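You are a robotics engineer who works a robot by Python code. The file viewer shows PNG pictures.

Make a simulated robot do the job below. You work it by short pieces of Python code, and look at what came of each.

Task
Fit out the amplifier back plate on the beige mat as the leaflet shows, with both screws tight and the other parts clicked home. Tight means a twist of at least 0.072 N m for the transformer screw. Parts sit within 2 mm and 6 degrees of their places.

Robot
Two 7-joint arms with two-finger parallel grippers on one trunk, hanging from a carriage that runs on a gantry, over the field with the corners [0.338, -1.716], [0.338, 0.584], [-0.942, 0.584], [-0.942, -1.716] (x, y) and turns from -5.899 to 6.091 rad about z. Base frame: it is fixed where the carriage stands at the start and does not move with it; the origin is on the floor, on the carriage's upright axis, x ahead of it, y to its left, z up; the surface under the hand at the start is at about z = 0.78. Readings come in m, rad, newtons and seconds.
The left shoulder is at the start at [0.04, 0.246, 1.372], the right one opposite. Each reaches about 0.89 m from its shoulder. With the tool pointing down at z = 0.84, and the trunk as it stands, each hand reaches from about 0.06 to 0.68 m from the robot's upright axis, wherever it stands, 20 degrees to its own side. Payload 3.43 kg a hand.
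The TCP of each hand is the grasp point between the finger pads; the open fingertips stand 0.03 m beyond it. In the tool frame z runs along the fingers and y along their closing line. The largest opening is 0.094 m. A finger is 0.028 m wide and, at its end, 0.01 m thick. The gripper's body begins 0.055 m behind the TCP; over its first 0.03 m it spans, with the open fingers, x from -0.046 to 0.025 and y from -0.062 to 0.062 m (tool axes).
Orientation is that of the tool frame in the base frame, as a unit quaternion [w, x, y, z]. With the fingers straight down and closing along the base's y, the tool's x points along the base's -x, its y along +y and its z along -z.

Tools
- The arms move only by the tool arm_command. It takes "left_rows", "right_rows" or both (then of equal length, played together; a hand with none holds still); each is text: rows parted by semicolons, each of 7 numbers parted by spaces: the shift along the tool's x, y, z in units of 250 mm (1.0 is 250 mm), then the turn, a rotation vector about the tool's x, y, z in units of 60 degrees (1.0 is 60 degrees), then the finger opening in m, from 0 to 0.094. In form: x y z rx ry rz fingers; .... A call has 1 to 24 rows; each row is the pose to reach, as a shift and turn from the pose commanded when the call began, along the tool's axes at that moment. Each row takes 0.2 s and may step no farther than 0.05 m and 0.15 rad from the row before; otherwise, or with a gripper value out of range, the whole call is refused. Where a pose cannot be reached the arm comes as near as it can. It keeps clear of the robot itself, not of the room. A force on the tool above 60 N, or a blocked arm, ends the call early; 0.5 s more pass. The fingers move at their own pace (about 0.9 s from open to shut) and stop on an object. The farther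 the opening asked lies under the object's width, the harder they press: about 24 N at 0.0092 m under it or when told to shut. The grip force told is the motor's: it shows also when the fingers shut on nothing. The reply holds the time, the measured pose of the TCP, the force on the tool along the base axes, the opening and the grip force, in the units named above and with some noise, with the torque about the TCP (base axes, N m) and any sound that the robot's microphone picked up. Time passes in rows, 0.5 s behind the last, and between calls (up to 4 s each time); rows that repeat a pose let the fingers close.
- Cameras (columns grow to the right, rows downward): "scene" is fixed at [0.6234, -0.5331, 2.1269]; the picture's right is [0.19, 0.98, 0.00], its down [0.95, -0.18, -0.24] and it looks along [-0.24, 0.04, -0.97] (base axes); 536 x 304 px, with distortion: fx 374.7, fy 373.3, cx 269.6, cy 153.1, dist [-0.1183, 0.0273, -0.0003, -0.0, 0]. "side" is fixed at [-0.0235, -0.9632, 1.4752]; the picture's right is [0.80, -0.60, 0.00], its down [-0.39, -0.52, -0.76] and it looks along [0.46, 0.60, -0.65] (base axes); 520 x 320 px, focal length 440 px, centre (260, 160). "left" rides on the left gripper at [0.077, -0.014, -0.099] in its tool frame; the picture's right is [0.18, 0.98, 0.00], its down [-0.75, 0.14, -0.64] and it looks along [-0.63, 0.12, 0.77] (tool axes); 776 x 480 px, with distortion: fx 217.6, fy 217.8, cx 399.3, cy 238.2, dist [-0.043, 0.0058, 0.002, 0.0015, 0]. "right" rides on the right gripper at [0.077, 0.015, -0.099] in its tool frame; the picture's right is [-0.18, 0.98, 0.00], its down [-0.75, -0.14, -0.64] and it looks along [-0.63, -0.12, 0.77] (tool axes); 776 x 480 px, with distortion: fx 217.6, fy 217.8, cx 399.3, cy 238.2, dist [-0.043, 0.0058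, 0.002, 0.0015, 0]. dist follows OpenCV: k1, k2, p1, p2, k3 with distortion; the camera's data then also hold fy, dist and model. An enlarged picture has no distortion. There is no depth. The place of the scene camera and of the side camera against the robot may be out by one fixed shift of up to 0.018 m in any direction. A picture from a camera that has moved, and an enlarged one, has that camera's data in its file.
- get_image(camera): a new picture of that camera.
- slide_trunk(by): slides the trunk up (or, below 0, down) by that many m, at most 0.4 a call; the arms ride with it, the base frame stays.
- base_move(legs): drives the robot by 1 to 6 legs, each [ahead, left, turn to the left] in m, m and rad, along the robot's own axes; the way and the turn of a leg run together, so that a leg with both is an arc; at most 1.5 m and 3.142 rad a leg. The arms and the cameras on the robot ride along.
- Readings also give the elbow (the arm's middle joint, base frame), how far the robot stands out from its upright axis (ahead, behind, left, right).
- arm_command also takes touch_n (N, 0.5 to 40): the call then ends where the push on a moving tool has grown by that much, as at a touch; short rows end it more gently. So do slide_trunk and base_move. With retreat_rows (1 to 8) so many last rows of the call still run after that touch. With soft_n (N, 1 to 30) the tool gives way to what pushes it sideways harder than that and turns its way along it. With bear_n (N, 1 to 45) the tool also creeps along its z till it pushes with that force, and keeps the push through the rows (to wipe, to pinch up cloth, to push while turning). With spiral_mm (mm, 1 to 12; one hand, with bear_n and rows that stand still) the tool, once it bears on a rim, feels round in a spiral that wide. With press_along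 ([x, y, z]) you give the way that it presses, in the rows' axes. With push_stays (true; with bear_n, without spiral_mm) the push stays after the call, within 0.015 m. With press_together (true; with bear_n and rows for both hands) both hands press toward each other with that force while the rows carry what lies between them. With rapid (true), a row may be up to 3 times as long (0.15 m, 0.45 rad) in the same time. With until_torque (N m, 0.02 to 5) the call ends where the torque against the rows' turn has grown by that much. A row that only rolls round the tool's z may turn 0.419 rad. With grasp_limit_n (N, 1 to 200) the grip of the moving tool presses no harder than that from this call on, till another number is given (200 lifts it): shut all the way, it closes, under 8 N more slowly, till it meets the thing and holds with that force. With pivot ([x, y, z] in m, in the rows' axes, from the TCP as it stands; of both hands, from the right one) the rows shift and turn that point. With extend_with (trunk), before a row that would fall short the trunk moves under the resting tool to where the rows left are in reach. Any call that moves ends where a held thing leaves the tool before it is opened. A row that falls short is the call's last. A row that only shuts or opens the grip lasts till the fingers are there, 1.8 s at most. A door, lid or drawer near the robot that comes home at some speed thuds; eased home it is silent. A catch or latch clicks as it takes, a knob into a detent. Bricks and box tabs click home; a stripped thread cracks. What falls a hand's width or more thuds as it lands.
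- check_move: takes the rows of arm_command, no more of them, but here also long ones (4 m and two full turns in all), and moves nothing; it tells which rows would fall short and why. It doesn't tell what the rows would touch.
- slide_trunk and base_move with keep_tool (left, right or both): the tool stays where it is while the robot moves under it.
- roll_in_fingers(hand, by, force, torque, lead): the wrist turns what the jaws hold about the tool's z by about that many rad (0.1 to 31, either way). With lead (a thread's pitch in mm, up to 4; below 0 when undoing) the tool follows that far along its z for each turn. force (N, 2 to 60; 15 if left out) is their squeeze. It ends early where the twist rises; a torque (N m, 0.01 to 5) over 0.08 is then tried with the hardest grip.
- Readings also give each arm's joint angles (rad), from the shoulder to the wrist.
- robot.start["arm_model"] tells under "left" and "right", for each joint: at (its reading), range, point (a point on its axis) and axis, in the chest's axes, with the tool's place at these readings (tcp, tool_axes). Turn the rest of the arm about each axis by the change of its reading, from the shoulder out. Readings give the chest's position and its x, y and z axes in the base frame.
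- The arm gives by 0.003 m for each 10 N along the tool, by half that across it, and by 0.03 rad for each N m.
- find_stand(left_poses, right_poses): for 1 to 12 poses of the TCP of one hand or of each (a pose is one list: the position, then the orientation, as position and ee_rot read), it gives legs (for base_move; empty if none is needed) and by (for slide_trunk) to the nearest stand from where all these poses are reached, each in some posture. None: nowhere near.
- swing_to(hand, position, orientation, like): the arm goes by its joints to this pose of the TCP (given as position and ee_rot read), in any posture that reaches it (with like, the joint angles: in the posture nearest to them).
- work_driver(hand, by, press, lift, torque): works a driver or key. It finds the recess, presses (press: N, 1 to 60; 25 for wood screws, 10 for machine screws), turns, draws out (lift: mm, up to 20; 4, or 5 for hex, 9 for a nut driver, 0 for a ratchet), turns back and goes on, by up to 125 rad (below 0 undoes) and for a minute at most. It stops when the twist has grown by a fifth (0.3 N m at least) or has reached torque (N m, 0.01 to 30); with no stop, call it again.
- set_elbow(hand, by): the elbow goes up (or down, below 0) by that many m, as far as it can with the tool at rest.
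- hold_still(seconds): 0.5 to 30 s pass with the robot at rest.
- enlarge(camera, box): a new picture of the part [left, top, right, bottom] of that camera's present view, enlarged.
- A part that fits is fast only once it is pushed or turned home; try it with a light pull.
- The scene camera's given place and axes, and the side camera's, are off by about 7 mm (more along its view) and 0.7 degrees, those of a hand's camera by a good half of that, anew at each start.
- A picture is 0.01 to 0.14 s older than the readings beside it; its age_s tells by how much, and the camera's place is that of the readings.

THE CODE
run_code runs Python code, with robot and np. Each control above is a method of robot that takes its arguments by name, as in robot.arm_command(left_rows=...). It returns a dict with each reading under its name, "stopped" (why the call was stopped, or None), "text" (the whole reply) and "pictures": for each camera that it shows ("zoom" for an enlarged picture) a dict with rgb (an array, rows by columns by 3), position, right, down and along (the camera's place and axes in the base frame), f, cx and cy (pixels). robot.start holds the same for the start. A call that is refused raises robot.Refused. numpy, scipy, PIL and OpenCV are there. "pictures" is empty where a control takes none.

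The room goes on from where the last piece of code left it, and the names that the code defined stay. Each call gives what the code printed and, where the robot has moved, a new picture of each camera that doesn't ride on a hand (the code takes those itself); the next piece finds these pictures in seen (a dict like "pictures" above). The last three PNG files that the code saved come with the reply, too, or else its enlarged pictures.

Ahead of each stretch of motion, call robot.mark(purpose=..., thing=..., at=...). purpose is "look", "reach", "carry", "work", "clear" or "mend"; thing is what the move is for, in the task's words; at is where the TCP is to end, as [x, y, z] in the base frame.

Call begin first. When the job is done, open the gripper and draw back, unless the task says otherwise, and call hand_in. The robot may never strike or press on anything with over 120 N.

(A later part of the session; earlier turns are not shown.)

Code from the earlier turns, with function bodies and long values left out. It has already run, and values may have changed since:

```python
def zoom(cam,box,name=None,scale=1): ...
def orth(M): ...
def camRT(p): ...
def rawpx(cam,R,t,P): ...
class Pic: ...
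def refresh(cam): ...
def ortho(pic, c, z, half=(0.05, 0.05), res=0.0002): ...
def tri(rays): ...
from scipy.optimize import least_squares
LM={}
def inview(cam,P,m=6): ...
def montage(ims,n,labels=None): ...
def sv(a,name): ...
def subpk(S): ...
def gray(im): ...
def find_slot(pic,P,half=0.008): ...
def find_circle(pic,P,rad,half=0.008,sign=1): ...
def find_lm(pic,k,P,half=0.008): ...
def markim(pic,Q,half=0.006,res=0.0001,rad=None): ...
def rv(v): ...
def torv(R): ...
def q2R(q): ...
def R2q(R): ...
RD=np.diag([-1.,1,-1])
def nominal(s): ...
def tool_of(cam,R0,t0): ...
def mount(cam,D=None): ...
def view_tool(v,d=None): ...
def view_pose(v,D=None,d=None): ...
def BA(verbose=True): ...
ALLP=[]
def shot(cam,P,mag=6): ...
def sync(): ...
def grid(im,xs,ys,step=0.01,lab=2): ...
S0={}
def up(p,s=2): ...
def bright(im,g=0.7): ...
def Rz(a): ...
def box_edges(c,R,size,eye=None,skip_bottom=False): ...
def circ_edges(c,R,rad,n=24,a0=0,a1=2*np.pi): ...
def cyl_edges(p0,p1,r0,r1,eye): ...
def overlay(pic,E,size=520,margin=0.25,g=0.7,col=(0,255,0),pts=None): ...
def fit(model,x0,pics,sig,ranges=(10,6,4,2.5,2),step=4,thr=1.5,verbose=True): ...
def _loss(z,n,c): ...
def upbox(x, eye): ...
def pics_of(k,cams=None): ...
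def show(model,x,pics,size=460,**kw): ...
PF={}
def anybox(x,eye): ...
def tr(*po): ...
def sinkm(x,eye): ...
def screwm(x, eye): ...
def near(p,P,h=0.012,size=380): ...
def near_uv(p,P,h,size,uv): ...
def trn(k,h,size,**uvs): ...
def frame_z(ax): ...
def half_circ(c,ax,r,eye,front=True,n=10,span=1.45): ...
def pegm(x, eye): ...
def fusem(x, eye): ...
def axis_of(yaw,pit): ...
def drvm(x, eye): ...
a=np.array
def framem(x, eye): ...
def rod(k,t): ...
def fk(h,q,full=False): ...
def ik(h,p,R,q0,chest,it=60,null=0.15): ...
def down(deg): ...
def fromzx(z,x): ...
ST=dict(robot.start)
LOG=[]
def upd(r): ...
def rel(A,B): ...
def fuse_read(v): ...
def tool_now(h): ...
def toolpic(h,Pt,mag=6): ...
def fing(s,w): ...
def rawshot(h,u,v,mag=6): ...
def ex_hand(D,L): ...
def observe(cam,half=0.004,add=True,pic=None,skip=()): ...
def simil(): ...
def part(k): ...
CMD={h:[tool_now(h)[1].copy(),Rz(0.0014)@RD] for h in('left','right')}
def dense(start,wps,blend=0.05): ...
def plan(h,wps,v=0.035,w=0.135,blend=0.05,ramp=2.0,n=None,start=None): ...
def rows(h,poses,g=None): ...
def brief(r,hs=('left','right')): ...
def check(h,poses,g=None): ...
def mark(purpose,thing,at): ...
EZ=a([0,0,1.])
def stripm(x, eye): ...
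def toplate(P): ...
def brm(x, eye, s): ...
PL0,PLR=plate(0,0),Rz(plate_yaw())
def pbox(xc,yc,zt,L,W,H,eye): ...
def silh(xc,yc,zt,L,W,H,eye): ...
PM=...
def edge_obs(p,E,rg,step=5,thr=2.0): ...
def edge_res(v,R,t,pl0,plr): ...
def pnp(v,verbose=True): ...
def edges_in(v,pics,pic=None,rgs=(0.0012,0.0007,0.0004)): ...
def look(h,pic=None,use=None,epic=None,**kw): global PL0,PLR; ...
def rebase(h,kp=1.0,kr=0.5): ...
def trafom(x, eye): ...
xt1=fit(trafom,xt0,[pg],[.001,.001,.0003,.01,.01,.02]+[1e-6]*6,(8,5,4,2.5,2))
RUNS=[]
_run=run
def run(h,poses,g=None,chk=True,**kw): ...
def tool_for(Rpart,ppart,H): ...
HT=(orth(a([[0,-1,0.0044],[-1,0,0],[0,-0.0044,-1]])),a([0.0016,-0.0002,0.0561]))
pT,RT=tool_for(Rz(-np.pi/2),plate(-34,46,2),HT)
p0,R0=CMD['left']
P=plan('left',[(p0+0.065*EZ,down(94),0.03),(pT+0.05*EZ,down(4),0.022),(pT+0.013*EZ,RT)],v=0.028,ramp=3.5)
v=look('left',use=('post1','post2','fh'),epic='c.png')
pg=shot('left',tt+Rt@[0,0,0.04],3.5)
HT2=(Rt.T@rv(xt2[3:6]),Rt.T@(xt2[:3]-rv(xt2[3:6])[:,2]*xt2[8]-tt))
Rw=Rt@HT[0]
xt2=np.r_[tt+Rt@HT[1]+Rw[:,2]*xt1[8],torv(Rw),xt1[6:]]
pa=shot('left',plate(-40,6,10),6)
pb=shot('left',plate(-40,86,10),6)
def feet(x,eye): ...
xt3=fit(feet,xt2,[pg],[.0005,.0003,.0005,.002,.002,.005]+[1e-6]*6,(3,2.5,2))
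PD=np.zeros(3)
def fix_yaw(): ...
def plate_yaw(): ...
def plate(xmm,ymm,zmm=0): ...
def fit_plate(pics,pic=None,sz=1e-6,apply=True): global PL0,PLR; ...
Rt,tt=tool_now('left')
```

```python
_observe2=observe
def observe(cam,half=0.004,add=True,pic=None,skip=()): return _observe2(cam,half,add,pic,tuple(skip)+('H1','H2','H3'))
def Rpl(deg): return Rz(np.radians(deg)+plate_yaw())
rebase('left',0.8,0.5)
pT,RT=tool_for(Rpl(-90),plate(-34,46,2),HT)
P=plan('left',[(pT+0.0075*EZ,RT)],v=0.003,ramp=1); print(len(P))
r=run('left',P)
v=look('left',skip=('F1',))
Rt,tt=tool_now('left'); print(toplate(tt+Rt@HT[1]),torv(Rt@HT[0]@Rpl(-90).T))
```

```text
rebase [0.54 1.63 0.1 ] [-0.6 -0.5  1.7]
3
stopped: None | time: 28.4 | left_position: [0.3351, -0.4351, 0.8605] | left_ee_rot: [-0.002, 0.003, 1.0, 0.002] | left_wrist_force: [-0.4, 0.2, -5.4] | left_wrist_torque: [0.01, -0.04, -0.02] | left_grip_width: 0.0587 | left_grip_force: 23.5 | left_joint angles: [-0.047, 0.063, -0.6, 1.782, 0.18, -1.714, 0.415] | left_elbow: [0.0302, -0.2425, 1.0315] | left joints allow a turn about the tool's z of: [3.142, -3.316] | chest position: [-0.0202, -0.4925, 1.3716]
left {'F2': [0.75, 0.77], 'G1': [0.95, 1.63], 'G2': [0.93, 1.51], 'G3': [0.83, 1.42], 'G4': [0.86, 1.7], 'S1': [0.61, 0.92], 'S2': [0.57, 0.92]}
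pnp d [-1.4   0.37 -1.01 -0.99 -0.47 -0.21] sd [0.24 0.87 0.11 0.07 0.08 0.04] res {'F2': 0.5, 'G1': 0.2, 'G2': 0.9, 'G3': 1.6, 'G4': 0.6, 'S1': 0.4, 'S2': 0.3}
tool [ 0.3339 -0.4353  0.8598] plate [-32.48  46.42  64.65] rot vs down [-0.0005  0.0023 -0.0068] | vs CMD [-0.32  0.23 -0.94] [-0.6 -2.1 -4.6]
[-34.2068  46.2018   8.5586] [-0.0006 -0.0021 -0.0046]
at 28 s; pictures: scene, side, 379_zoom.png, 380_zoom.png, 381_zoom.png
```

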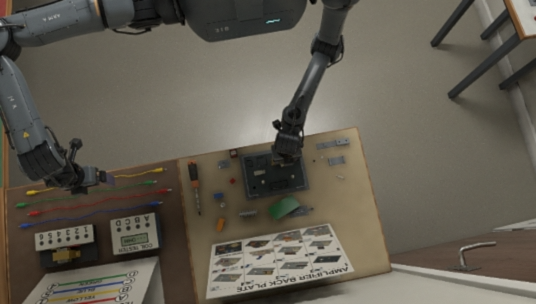

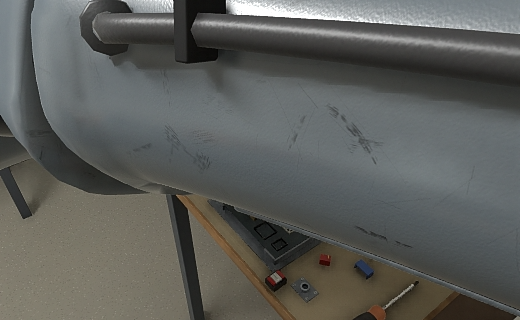

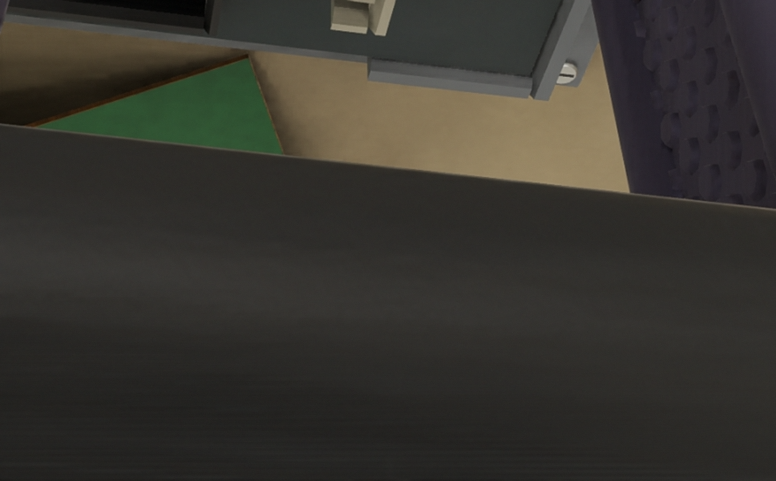

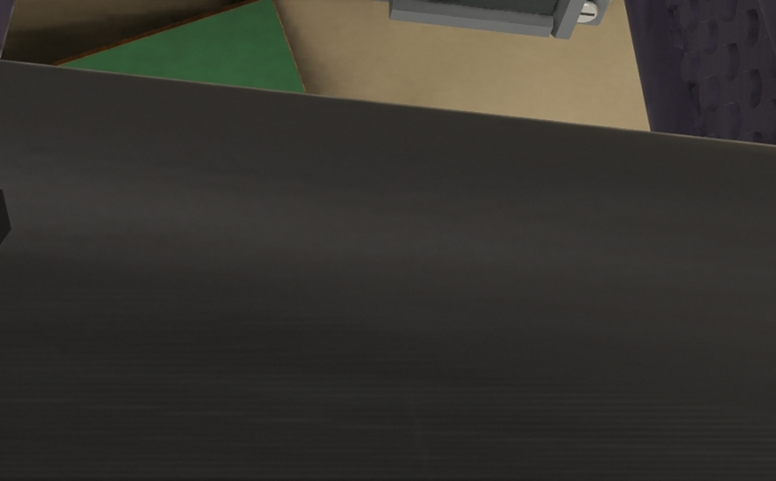

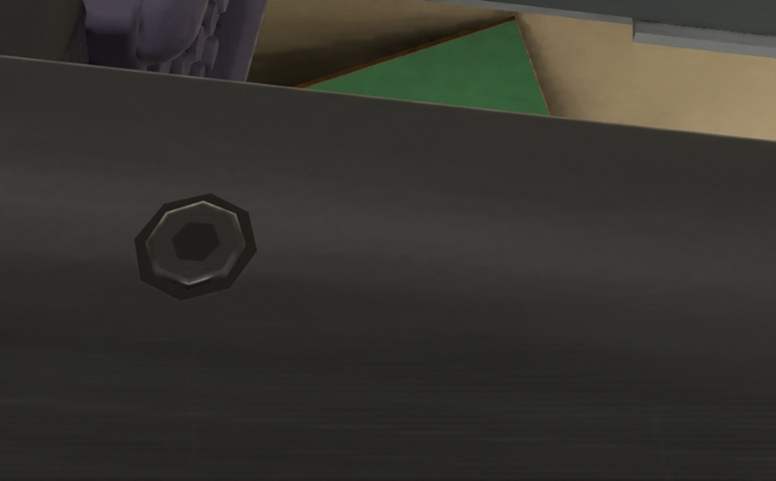

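```python
P=plan('left',[(pT-0.0008*EZ,RT)],v=0.0015,ramp=1.5); P+=[P[-1]]*2; print(len(P))
r=run('left',P,touch_n=7)
v=look('left',skip=('F1',))
Rt,tt=tool_now('left'); print(toplate(tt+Rt@HT[1]),torv(Rt@HT[0]@Rpl(-90).T))
Rw=Rt@HT[0]; xt2=np.r_[tt+Rt@HT[1]+Rw[:,2]*xt1[8],torv(Rw),xt1[6:]]
pa=shot('left',plate(-40,6,5),6); pb=shot('left',plate(-40,86,5),6)
sv(montage([overlay(p,trafom(xt2,p.t)+PM[k][1](p.t),500,0.1,0.55,pts=[plate(-48,y-14,0),plate(-26,y+14,8)]) for p,k,y in((pa,'br1',8),(pb,'br2',84))],2),'a.png')
```

```text
10
stopped: stopped in row 9 (left hand): the force on the tool changed by as much as was asked; the commanded pose now lies on the row's line, as far along as the tool got | time: 30.8 | left_position: [0.3325, -0.4356, 0.8561] | left_ee_rot: [-0.001, 0.002, 1.0, 0.0] | left_wrist_force: [0.8, 0.9, -5.4] | left_wrist_torque: [0.01, -0.07, 0.07] | left_grip_width: 0.0587 | left_grip_force: 24.3 | left_joint angles: [-0.051, 0.065, -0.604, 1.775, 0.182, -1.7, 0.419] | left_elbow: [0.0292, -0.2397, 1.0311] | left joints allow a turn about the tool's z of: [3.316, -3.316] | chest position: [-0.0201, -0.4925, 1.3715] | stopped in row 9 (left hand): the force on the tool changed by as much as was asked; the commanded pose now lies on the row's line, as far along as the tool got
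left {'F2': [0.98, 1.26], 'G1': [0.81, 2.62], 'G2': [0.84, 2.4], 'G3': [0.71, 2.28], 'G4': [0.71, 2.65], 'S1': [1.04, 1.72], 'S2': [1.06, 1.8]}
pnp d [-2.64  0.27 -0.09 -0.4  -0.57 -0.39] sd [0.24 0.86 0.11 0.06 0.08 0.04] res {'F2': 0.3, 'G1': 0.4, 'G2': 1.3, 'G3': 1.2, 'G4': 0.4, 'S1': 0.7, 'S2': 0.3}
tool [ 0.3327 -0.4356  0.855 ] plate [-33.71  46.09  59.85] rot vs down [-0.0005  0.0006 -0.0057] | vs CMD [-1.56 -0.11  2.56] [-0.6 -3.8 -3.5]
[-35.348   45.8639   3.7531] [-0.0006 -0.0038 -0.0035]
at 31 s; pictures: scene, side, a.png
```

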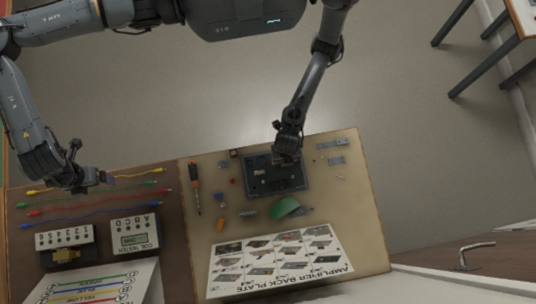

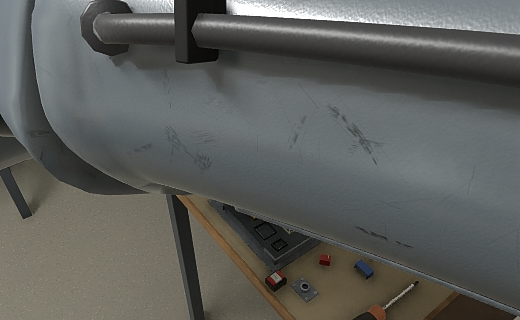

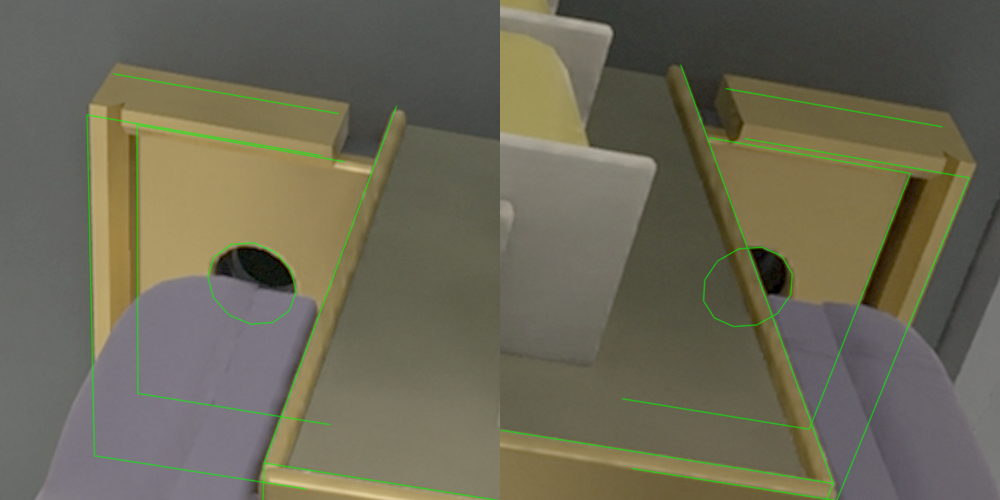

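```python
fit_plate({'br1':pa,'br2':pb,'post1':shot('left',plate(*PM['post1'][0]),5),'fh':shot('left',plate(*PM['fh'][0]),5),'gh':shot('left',plate(46,-80,0))})
CMD['left'][0][2]=tt[2]
p1=CMD['left'][0].copy(); p1[2]=pT[2]-0.0008
P=plan('left',[(p1,RT)],n=3,ramp=1); P+=[P[-1]]*2
r=run('left',P)
v=look('left',skip=('F1',))
pa=shot('left',plate(-40,6,5),6); pb=shot('left',plate(-40,86,5),6)
fit_plate({'br1':pa,'br2':pb,'post1':shot('left',plate(*PM['post1'][0]),5),'fh':shot('left',plate(*PM['fh'][0]),5),'gh':shot('left',plate(46,-80,0))})
Rt,tt=tool_now('left'); print(toplate(tt+Rt@HT[1]),torv(Rt@HT[0]@Rpl(-90).T))
Rw=Rt@HT[0]; xt2=np.r_[tt+Rt@HT[1]+Rw[:,2]*xt1[8],torv(Rw),xt1[6:]]
sv(montage([overlay(p,trafom(xt2,p.t)+PM[k][1](p.t),500,0.1,0.55,pts=[plate(-48,y-14,0),plate(-26,y+14,8)]) for p,k,y in((pa,'br1',8),(pb,'br2',84))],2),'a.png')
```

```text
plate moved by [-0.62 -0.08  3.72  0.  ]
PD [-0.31 -0.16  1.56]
stopped: None | time: 31.8 | left_position: [0.3326, -0.4356, 0.8559] | left_ee_rot: [-0.003, 0.003, 1.0, 0.001] | left_wrist_force: [-0.4, 0.7, 3.0] | left_mean force: [-0.83, 0.36, 2.99] | left_wrist_torque: [0.31, -0.02, 0.01] | left_grip_width: 0.0587 | left_grip_force: 24.0 | left_joint angles: [-0.051, 0.063, -0.602, 1.773, 0.182, -1.7, 0.417] | left_elbow: [0.0292, -0.2397, 1.0311] | left joints allow a turn about the tool's z of: [3.316, -3.316] | chest position: [-0.0201, -0.4924, 1.3716]
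left {'F2': [1.04, 1.25], 'G1': [0.83, 2.57], 'G2': [0.86, 2.38], 'G3': [0.74, 2.25], 'G4': [0.71, 2.62], 'S1': [1.12, 1.62], 'S2': [1.13, 1.66]}
pnp d [-2.38  0.24  0.11 -0.42 -0.59 -0.36] sd [0.24 0.85 0.11 0.06 0.08 0.04] res {'F2': 0.3, 'G1': 0.5, 'G2': 1.3, 'G3': 1.3, 'G4': 0.5, 'S1': 0.6, 'S2': 0.3}
tool [ 0.3328 -0.4356  0.8548] plate [-32.79  46.27  59.67] rot vs down [-0.0003  0.0019 -0.0068] | vs CMD [-1.43 -0.13  2.38] [-0.3 -2.5 -4.6]
plate moved by [-0.01  0.03 -0.11  0.  ]
PD [-0.32 -0.13  1.45]
[-34.4972  46.0337   3.5775] [-0.0003 -0.0025 -0.0082]
at 32 s; pictures: scene, side, a.png
```

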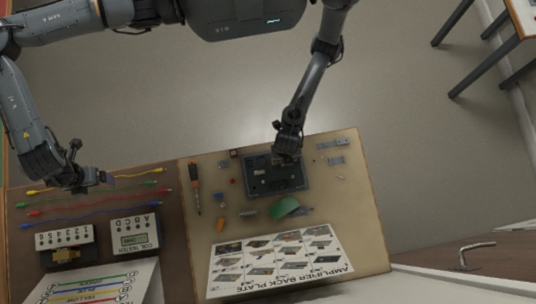

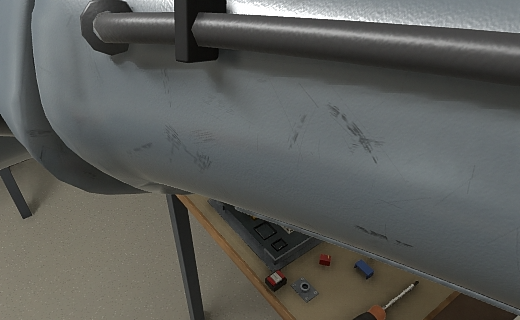

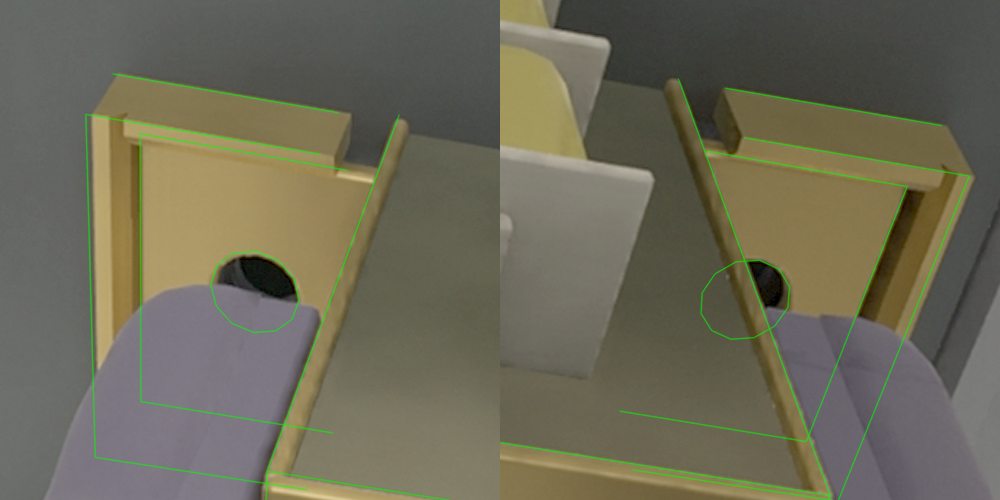

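```python
def stretch(im,lo=1,hi=75):
    g=im.astype(np.float32); l,h_=np.percentile(g,[lo,hi]); return np.clip((g-l)/(h_-l)*200,0,255).astype(np.uint8)
def ortho_st(p,c,z,half,res,lo=1,hi=60):
    im,xs,ys=ortho(p,c,z,half,res); return grid(stretch(im,lo,hi),xs,ys,step=0.005)
zp=plate(0,0)[2]
pn=shot('left',plate(-44,46,2),4.2)
sv(np.vstack([ortho_st(p,plate(-46,46),zp+0.002,(0.014,0.054),0.00007,hi=45) for p in(pg,pn)]),'a.png')
observe('right',add=False); pr_=shot('right',plate(-34,30,5)); sv(bright(up(pr_,1.5),0.6),'b.png')
print(plate(-44,0),plate(-44,92))
```

```text
[ 0.3217 -0.4819  0.7952] [ 0.3215 -0.3899  0.7952]
at 32 s; pictures: a.png, b.png
```

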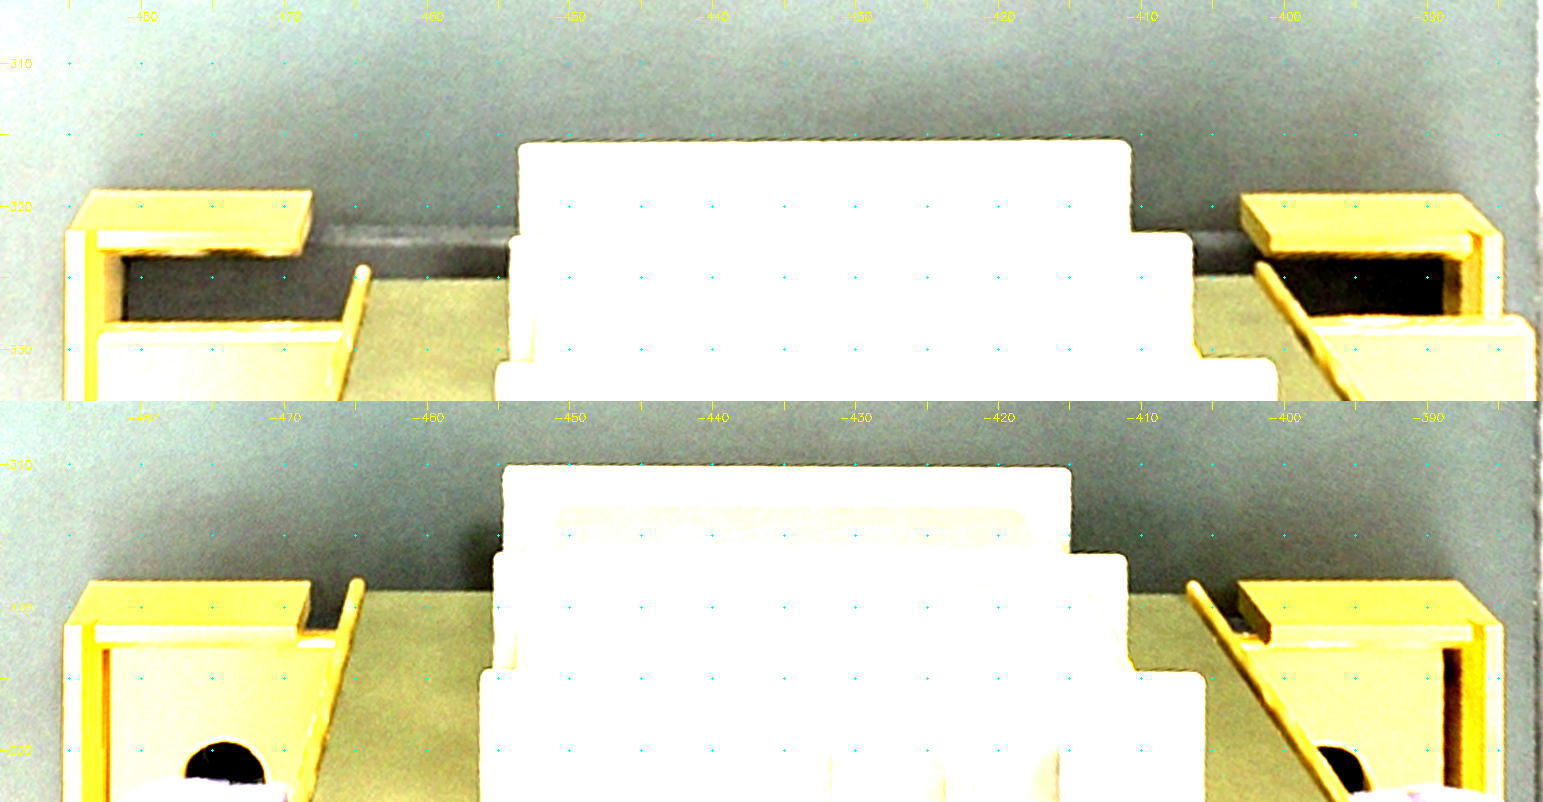

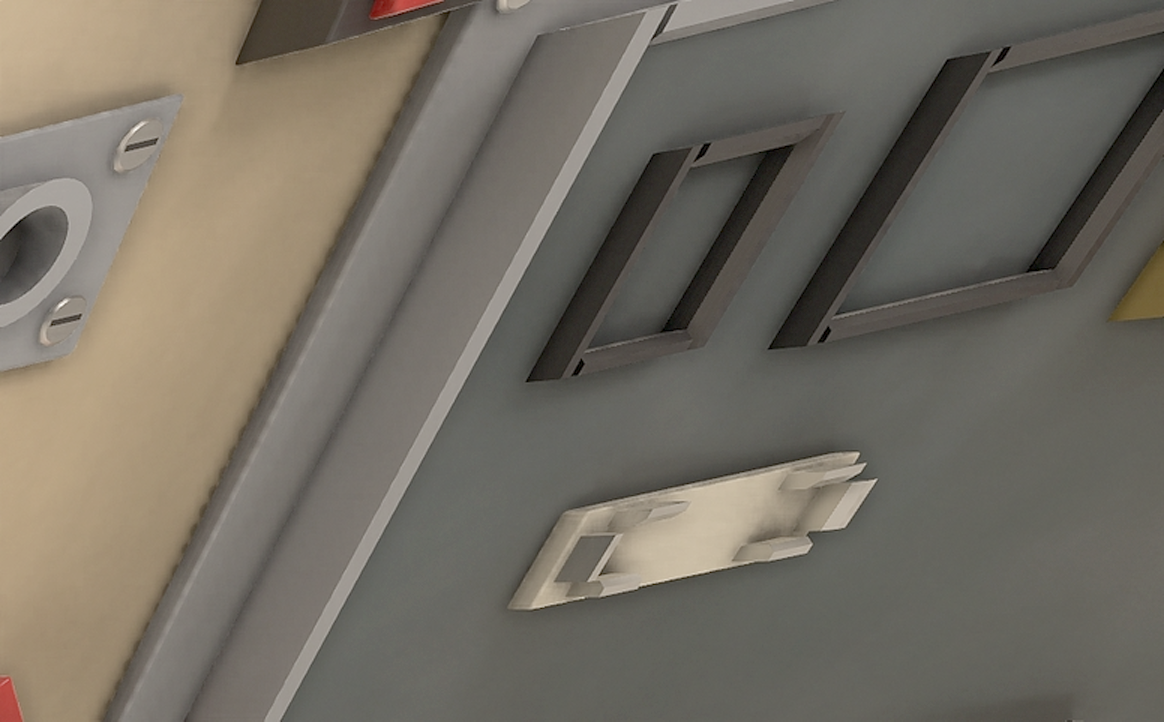

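```python
hv=[p for p in ALLP if p.view is pg.view]; print([(round(p.f),round(p.cx),round(p.cy)) for p in hv])
import matplotlib; matplotlib.use('Agg'); import matplotlib.pyplot as plt
ha,hb=[p for p in hv if p.f>1200][:2]
fig,ax=plt.subplots(1,3,figsize=(16,5))
for p,y0,y1 in((ha,-0.466,-0.462),(ha,-0.460,-0.456),(hb,-0.406,-0.4035)):
    im,xs,ys=ortho(p,[0.3222,(y0+y1)/2],zp+0.002,(0.002,(y1-y0)/2),0.00003); ax[0].plot(xs*1000,gray(im).mean(1),label=str(y0))
ax[0].legend(); ax[0].grid(); ax[0].set_ylim(0,70)
for i,(p,y) in enumerate(((ha,-0.483),(hb,-0.3875))):
    im,xs,ys=ortho(p,[0.3258,y],zp+0.002,(0.0012,0.004),0.00003); ax[i+1].plot(ys*1000,im.astype(float).mean(0)); ax[i+1].grid()
plt.tight_layout(); plt.savefig('a.png'); plt.close(); print(ha.t,zp)
old=[p for p in ALLP if p.cam=='scene'][-1]
sv(ortho_st(old,plate(-34,46),zp+0.002,(0.018,0.054),0.00007,hi=70),'b.png')
```

```text
[(1035, 958, 260), (1080, 395, 181), (1019, 1005, 476), (744, 398, 382), (1255, 725, 674), (1277, 100, 568), (1219, 1231, 284)]
Traceback (most recent call last):
  File "code50", line 3, in <module>
    import matplotlib; matplotlib.use('Agg'); import matplotlib.pyplot as plt
    ^^^^^^^^^^^^^^^^^
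ModuleNotFoundError: No module named 'matplotlib'
at 32 s; pictures: none, as the robot has not moved
```

```python
ha,hb=hv[4],hv[5]
for p,y0,y1 in((ha,-0.466,-0.462),(ha,-0.460,-0.456),(hb,-0.406,-0.4035)):
    im,xs,ys=ortho(p,[0.3222,(y0+y1)/2],zp+0.002,(0.0018,(y1-y0)/2),0.00015); print(y0,np.round(gray(im).mean(1),1))
print(np.round(xs*1000,2))
print(ha.t,zp)
A=ortho_st(ha,[0.3245,-0.472],zp+0.002,(0.008,0.016),0.00004,hi=50); B=ortho_st(hb,[0.3245,-0.398],zp+0.002,(0.008,0.016),0.00004,hi=50)
A2=grid(bright(ortho(ha,[0.3245,-0.472],zp+0.002,(0.008,0.016),0.00004)[0],0.5),*ortho(ha,[0.3245,-0.472],zp+0.002,(0.008,0.016),0.00004)[1:],step=0.002,lab=2)
B2=grid(bright(ortho(hb,[0.3245,-0.398],zp+0.002,(0.008,0.016),0.00004)[0],0.5),*ortho(hb,[0.3245,-0.398],zp+0.002,(0.008,0.016),0.00004)[1:],step=0.002,lab=2)
sv(montage([A,B,A2,B2],2),'a.png')
old=[p for p in ALLP if p.cam=='scene'][-1]
sv(ortho_st(old,plate(-34,46),zp+0.002,(0.018,0.054),0.00007,hi=70),'b.png')
E=lambda y:circ_edges(plate(-34,y,0),np.eye(3),0.0026,24)+circ_edges(plate(-34.3,y+0.4,2),np.eye(3),0.00325,24)
sv(montage([overlay(p,E(y),600,0.3,0.4) for p,y in((pa,8),(pb,84))],2),'c.png')
```

```text
-0.466 [28.1 28.3 27.7 27.1 26.1 25.3 25.3 28.6 30.1 30.7 31.1 31.1 33.5 37.4 37.8 36.4 32.8 28.7 27.3 27.3 27.  26.7 26.7 26.8 26.6]
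-0.46 [29.1 29.3 29.2 28.4 27.4 26.4 26.  29.3 31.5 31.7 31.3 31.4 32.8 35.8 36.9 35.1 31.4 25.9 23.2 22.4 21.6 20.4 20.4 20.1 19.7]
-0.406 [14.6 14.9 14.1 14.  13.9 13.7 13.1 12.4 12.2 13.5 17.6 17.9 18.4 18.3 18.6 18.5 18.4 17.8 16.6 14.2 12.1 11.1 10.6 10.6 10.8]
[320.4  320.55 320.7  320.85 321.   321.15 321.3  321.45 321.6  321.75 321.9  322.05 322.2  322.35 322.5  322.65 322.8  322.95 323.1  323.25 323.4  323.55
 323.7  323.85 324.  ]
[ 0.2601 -0.4472  0.9605] 0.7951633193620128
at 32 s; pictures: a.png, b.png, c.png
```

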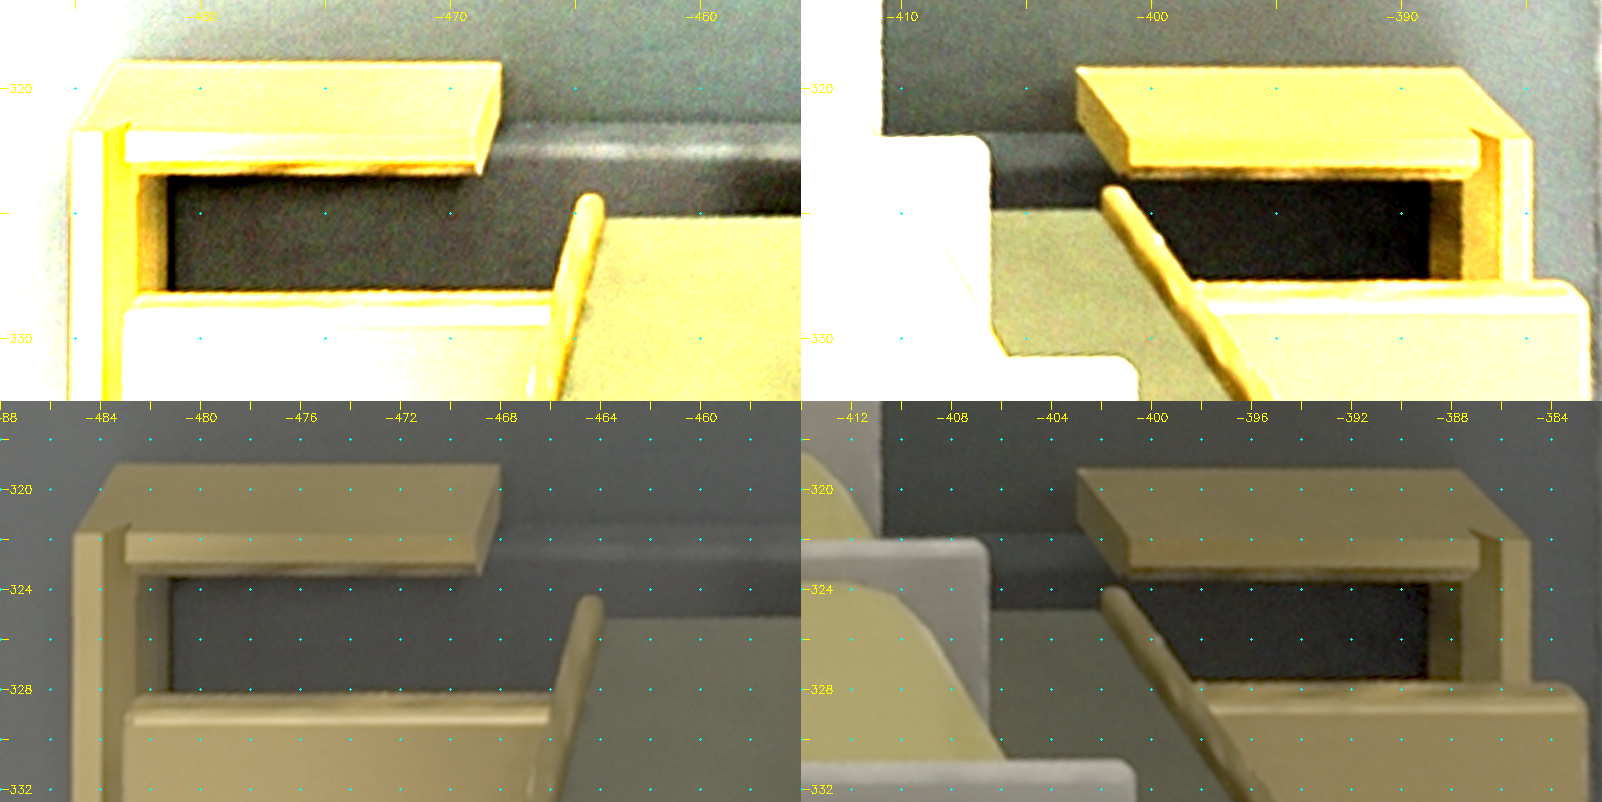

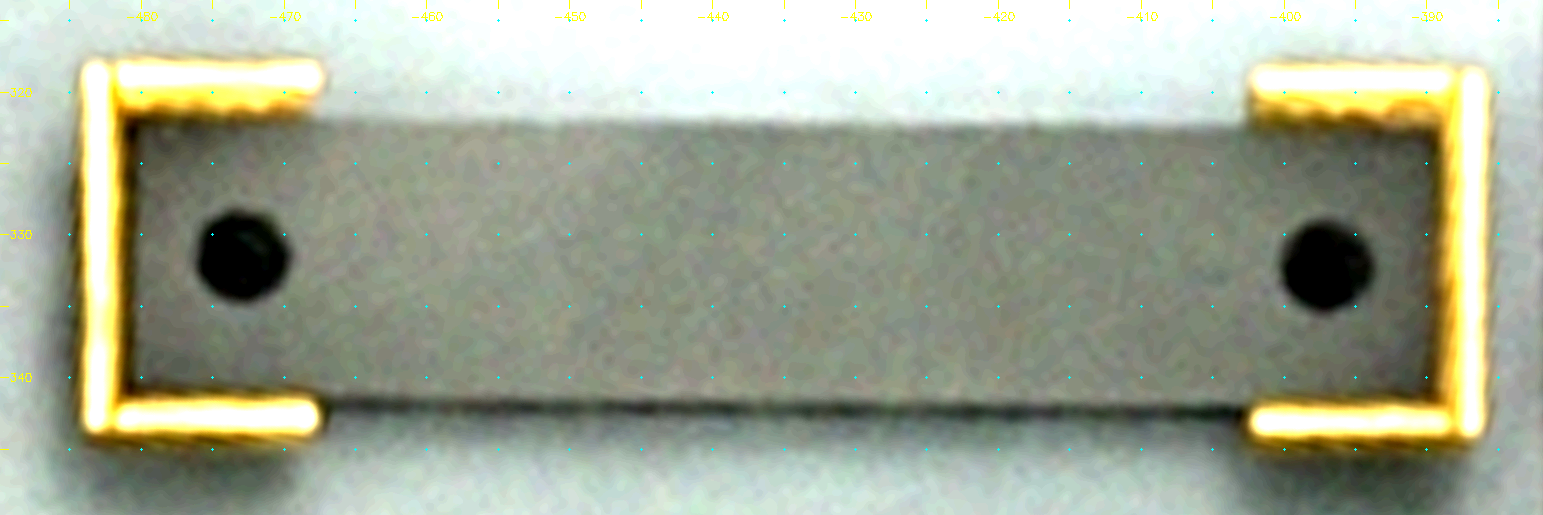

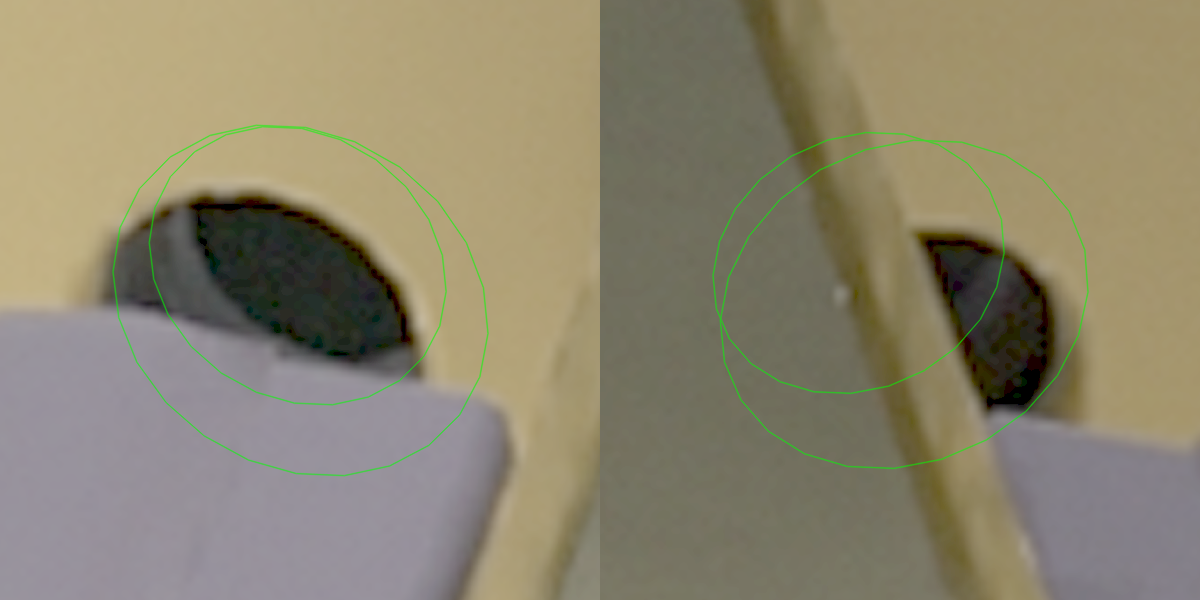

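```python
mark('work','transformer',pT)
p1=CMD['left'][0]-0.0035*EZ
P=plan('left',[(p1,Rz(0.005)@RT)],n=4,ramp=1); P+=[P[-1]]*2
r=run('left',P)
v=look('left',skip=('F1',))
pa=shot('left',plate(-40,6,5),6); pb=shot('left',plate(-40,86,5),6)
fit_plate({'br1':pa,'br2':pb,'post1':shot('left',plate(*PM['post1'][0]),5),'fh':shot('left',plate(*PM['fh'][0]),5),'gh':shot('left',plate(46,-80,0))},sz=0.0005,pic='b.png')
Rt,tt=tool_now('left'); print(toplate(tt+Rt@HT[1]),torv(Rt@HT[0]@Rpl(-90).T))
Rw=Rt@HT[0]; xt2=np.r_[tt+Rt@HT[1]+Rw[:,2]*xt1[8],torv(Rw),xt1[6:]]
sv(montage([overlay(p,trafom(xt2,p.t)+PM[k][1](p.t),500,0.1,0.55,pts=[plate(-48,y-14,0),plate(-26,y+14,8)]) for p,k,y in((pa,'br1',8),(pb,'br2',84))],2),'a.png')
```

```text
stopped: None | time: 33.1 | left_position: [0.3326, -0.4356, 0.8558] | left_ee_rot: [-0.001, 0.002, 1.0, 0.0] | left_wrist_force: [-4.7, 2.3, 13.1] | left_mean force: [-3.85, 1.04, 13.23] | left_wrist_torque: [-0.11, 0.08, -0.03] | left_grip_width: 0.0587 | left_grip_force: 24.1 | left_joint angles: [-0.051, 0.061, -0.602, 1.772, 0.182, -1.7, 0.415] | left_elbow: [0.0272, -0.2435, 1.0312] | left joints allow a turn about the tool's z of: [3.491, -3.316] | chest position: [-0.0201, -0.4922, 1.3717]
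left {'F2': [0.99, 1.25], 'G1': [0.8, 2.6], 'G2': [0.83, 2.38], 'G3': [0.71, 2.28], 'G4': [0.69, 2.64], 'S1': [1.06, 1.61], 'S2': [1.09, 1.72]}
pnp d [-2.47  0.22  0.04 -0.39 -0.59 -0.37] sd [0.24 0.85 0.11 0.06 0.08 0.04] res {'F2': 0.3, 'G1': 0.4, 'G2': 1.1, 'G3': 1.0, 'G4': 0.4, 'S1': 0.5, 'S2': 0.1}
tool [ 0.3328 -0.4356  0.8547] plate [-32.78  46.24  59.56] rot vs down [-0.0013  0.002  -0.0058] | vs CMD [-1.41 -0.13  5.76] [-1.3 -2.4 -8.7]
plate moved by [-0.28  0.25 -0.96  0.45]
PD [-0.6   0.12  0.49]
[-34.2524  45.6947   3.4588] [-0.0013 -0.0024 -0.0063]
at 33 s; pictures: scene, side, b.png, a.png
```

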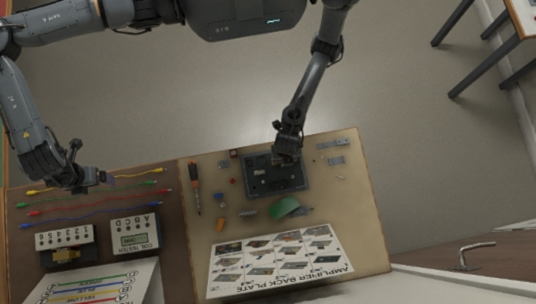

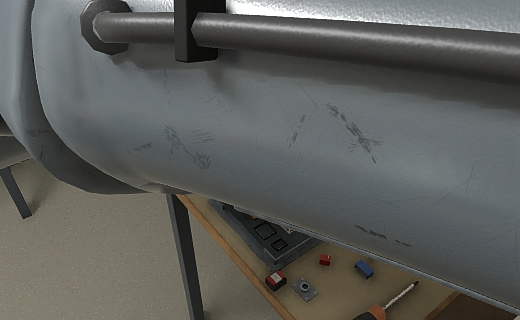

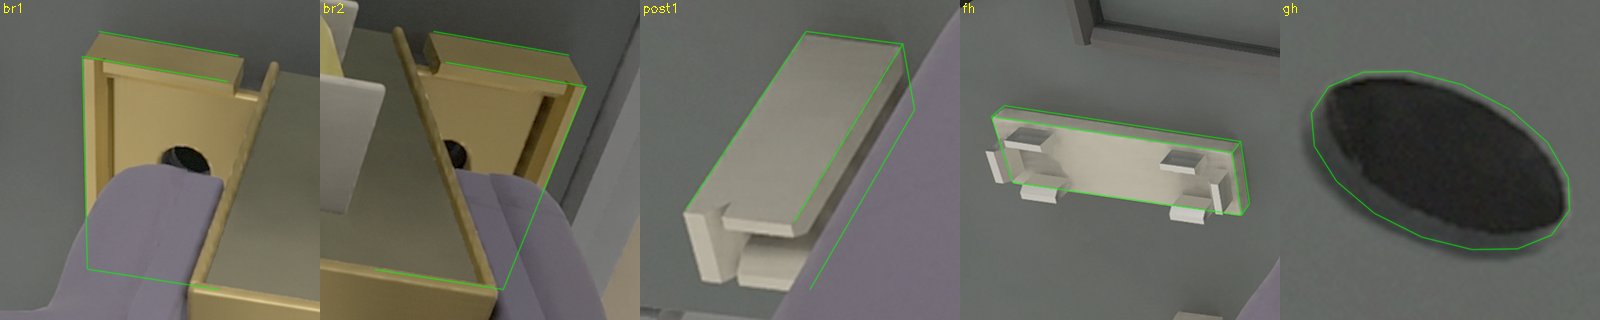

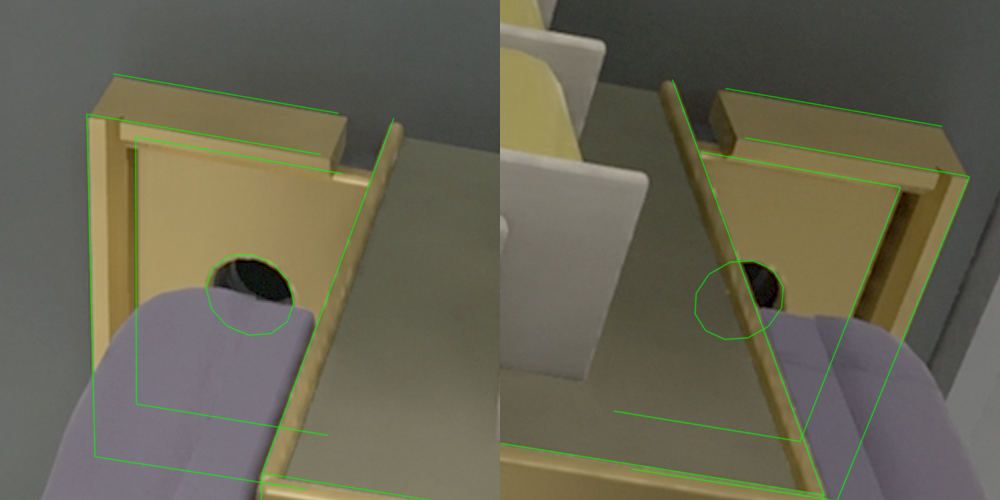

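```python
PD[:]=a([-0.32,-0.13,1.45])/1000; PL0,PLR=plate(0,0),Rz(plate_yaw())
for k in('scr1','scr2'):
    PF[k]=fit(pegm,part(k),pics_of(k)+[S0[k,'left2']],[.0005]*3+[1e-5]*2+[.0003]*6,(4,2.5,2))
ims=[overlay(S0[k,'left2'],pegm(PF[k],S0[k,'left2'].t),380,0.15) for k in('scr1','scr2')]
xh=fit(upbox,[0.368,-0.2735,0.7885,0,0.028,0.006,0.007],pics_of('scr2'),[.002,.002,.002,1e-5,.002,.002,.002],(10,6,4,2.5,2))
ims+=show(upbox,xh,pics_of('scr2',['side','right']),380)
sv(montage(ims,4),'a.png')
x=PF['strip']; p=S0['strip','left2']
def hole(x,eye): return circ_edges(a(x[:3]),np.eye(3),x[3],20)+half_circ(a(x[:3])-EZ*x[4],EZ,x[3],eye,False,span=1.0)
c=x[:3]+Rz(x[3])@[0.038,0,0]; ps3=[S0['strip',c_] for c_ in('side','left','left2')]
sv(montage([overlay(p,hole(np.r_[c+[0,0,dz],0.00325,h_],p.t),330,0.4,0.45) for dz,h_ in((0,0.002),(0.0006,0.003)) for p in ps3],3),'b.png')
```

```text
fit [ 0.3537 -0.3301  0.7944 -0.     -0.      0.0042  0.001   0.005   0.0022  0.0157  0.0029] med 0.58 n 215
fit [ 0.3442 -0.299   0.7946  0.     -0.      0.0044  0.0017  0.0046  0.0023  0.0147  0.0029] med 0.51 n 267
fit [ 0.3659 -0.273   0.79    0.      0.0277  0.0059  0.0122] med 0.17 n 232
at 33 s; pictures: a.png, b.png
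```

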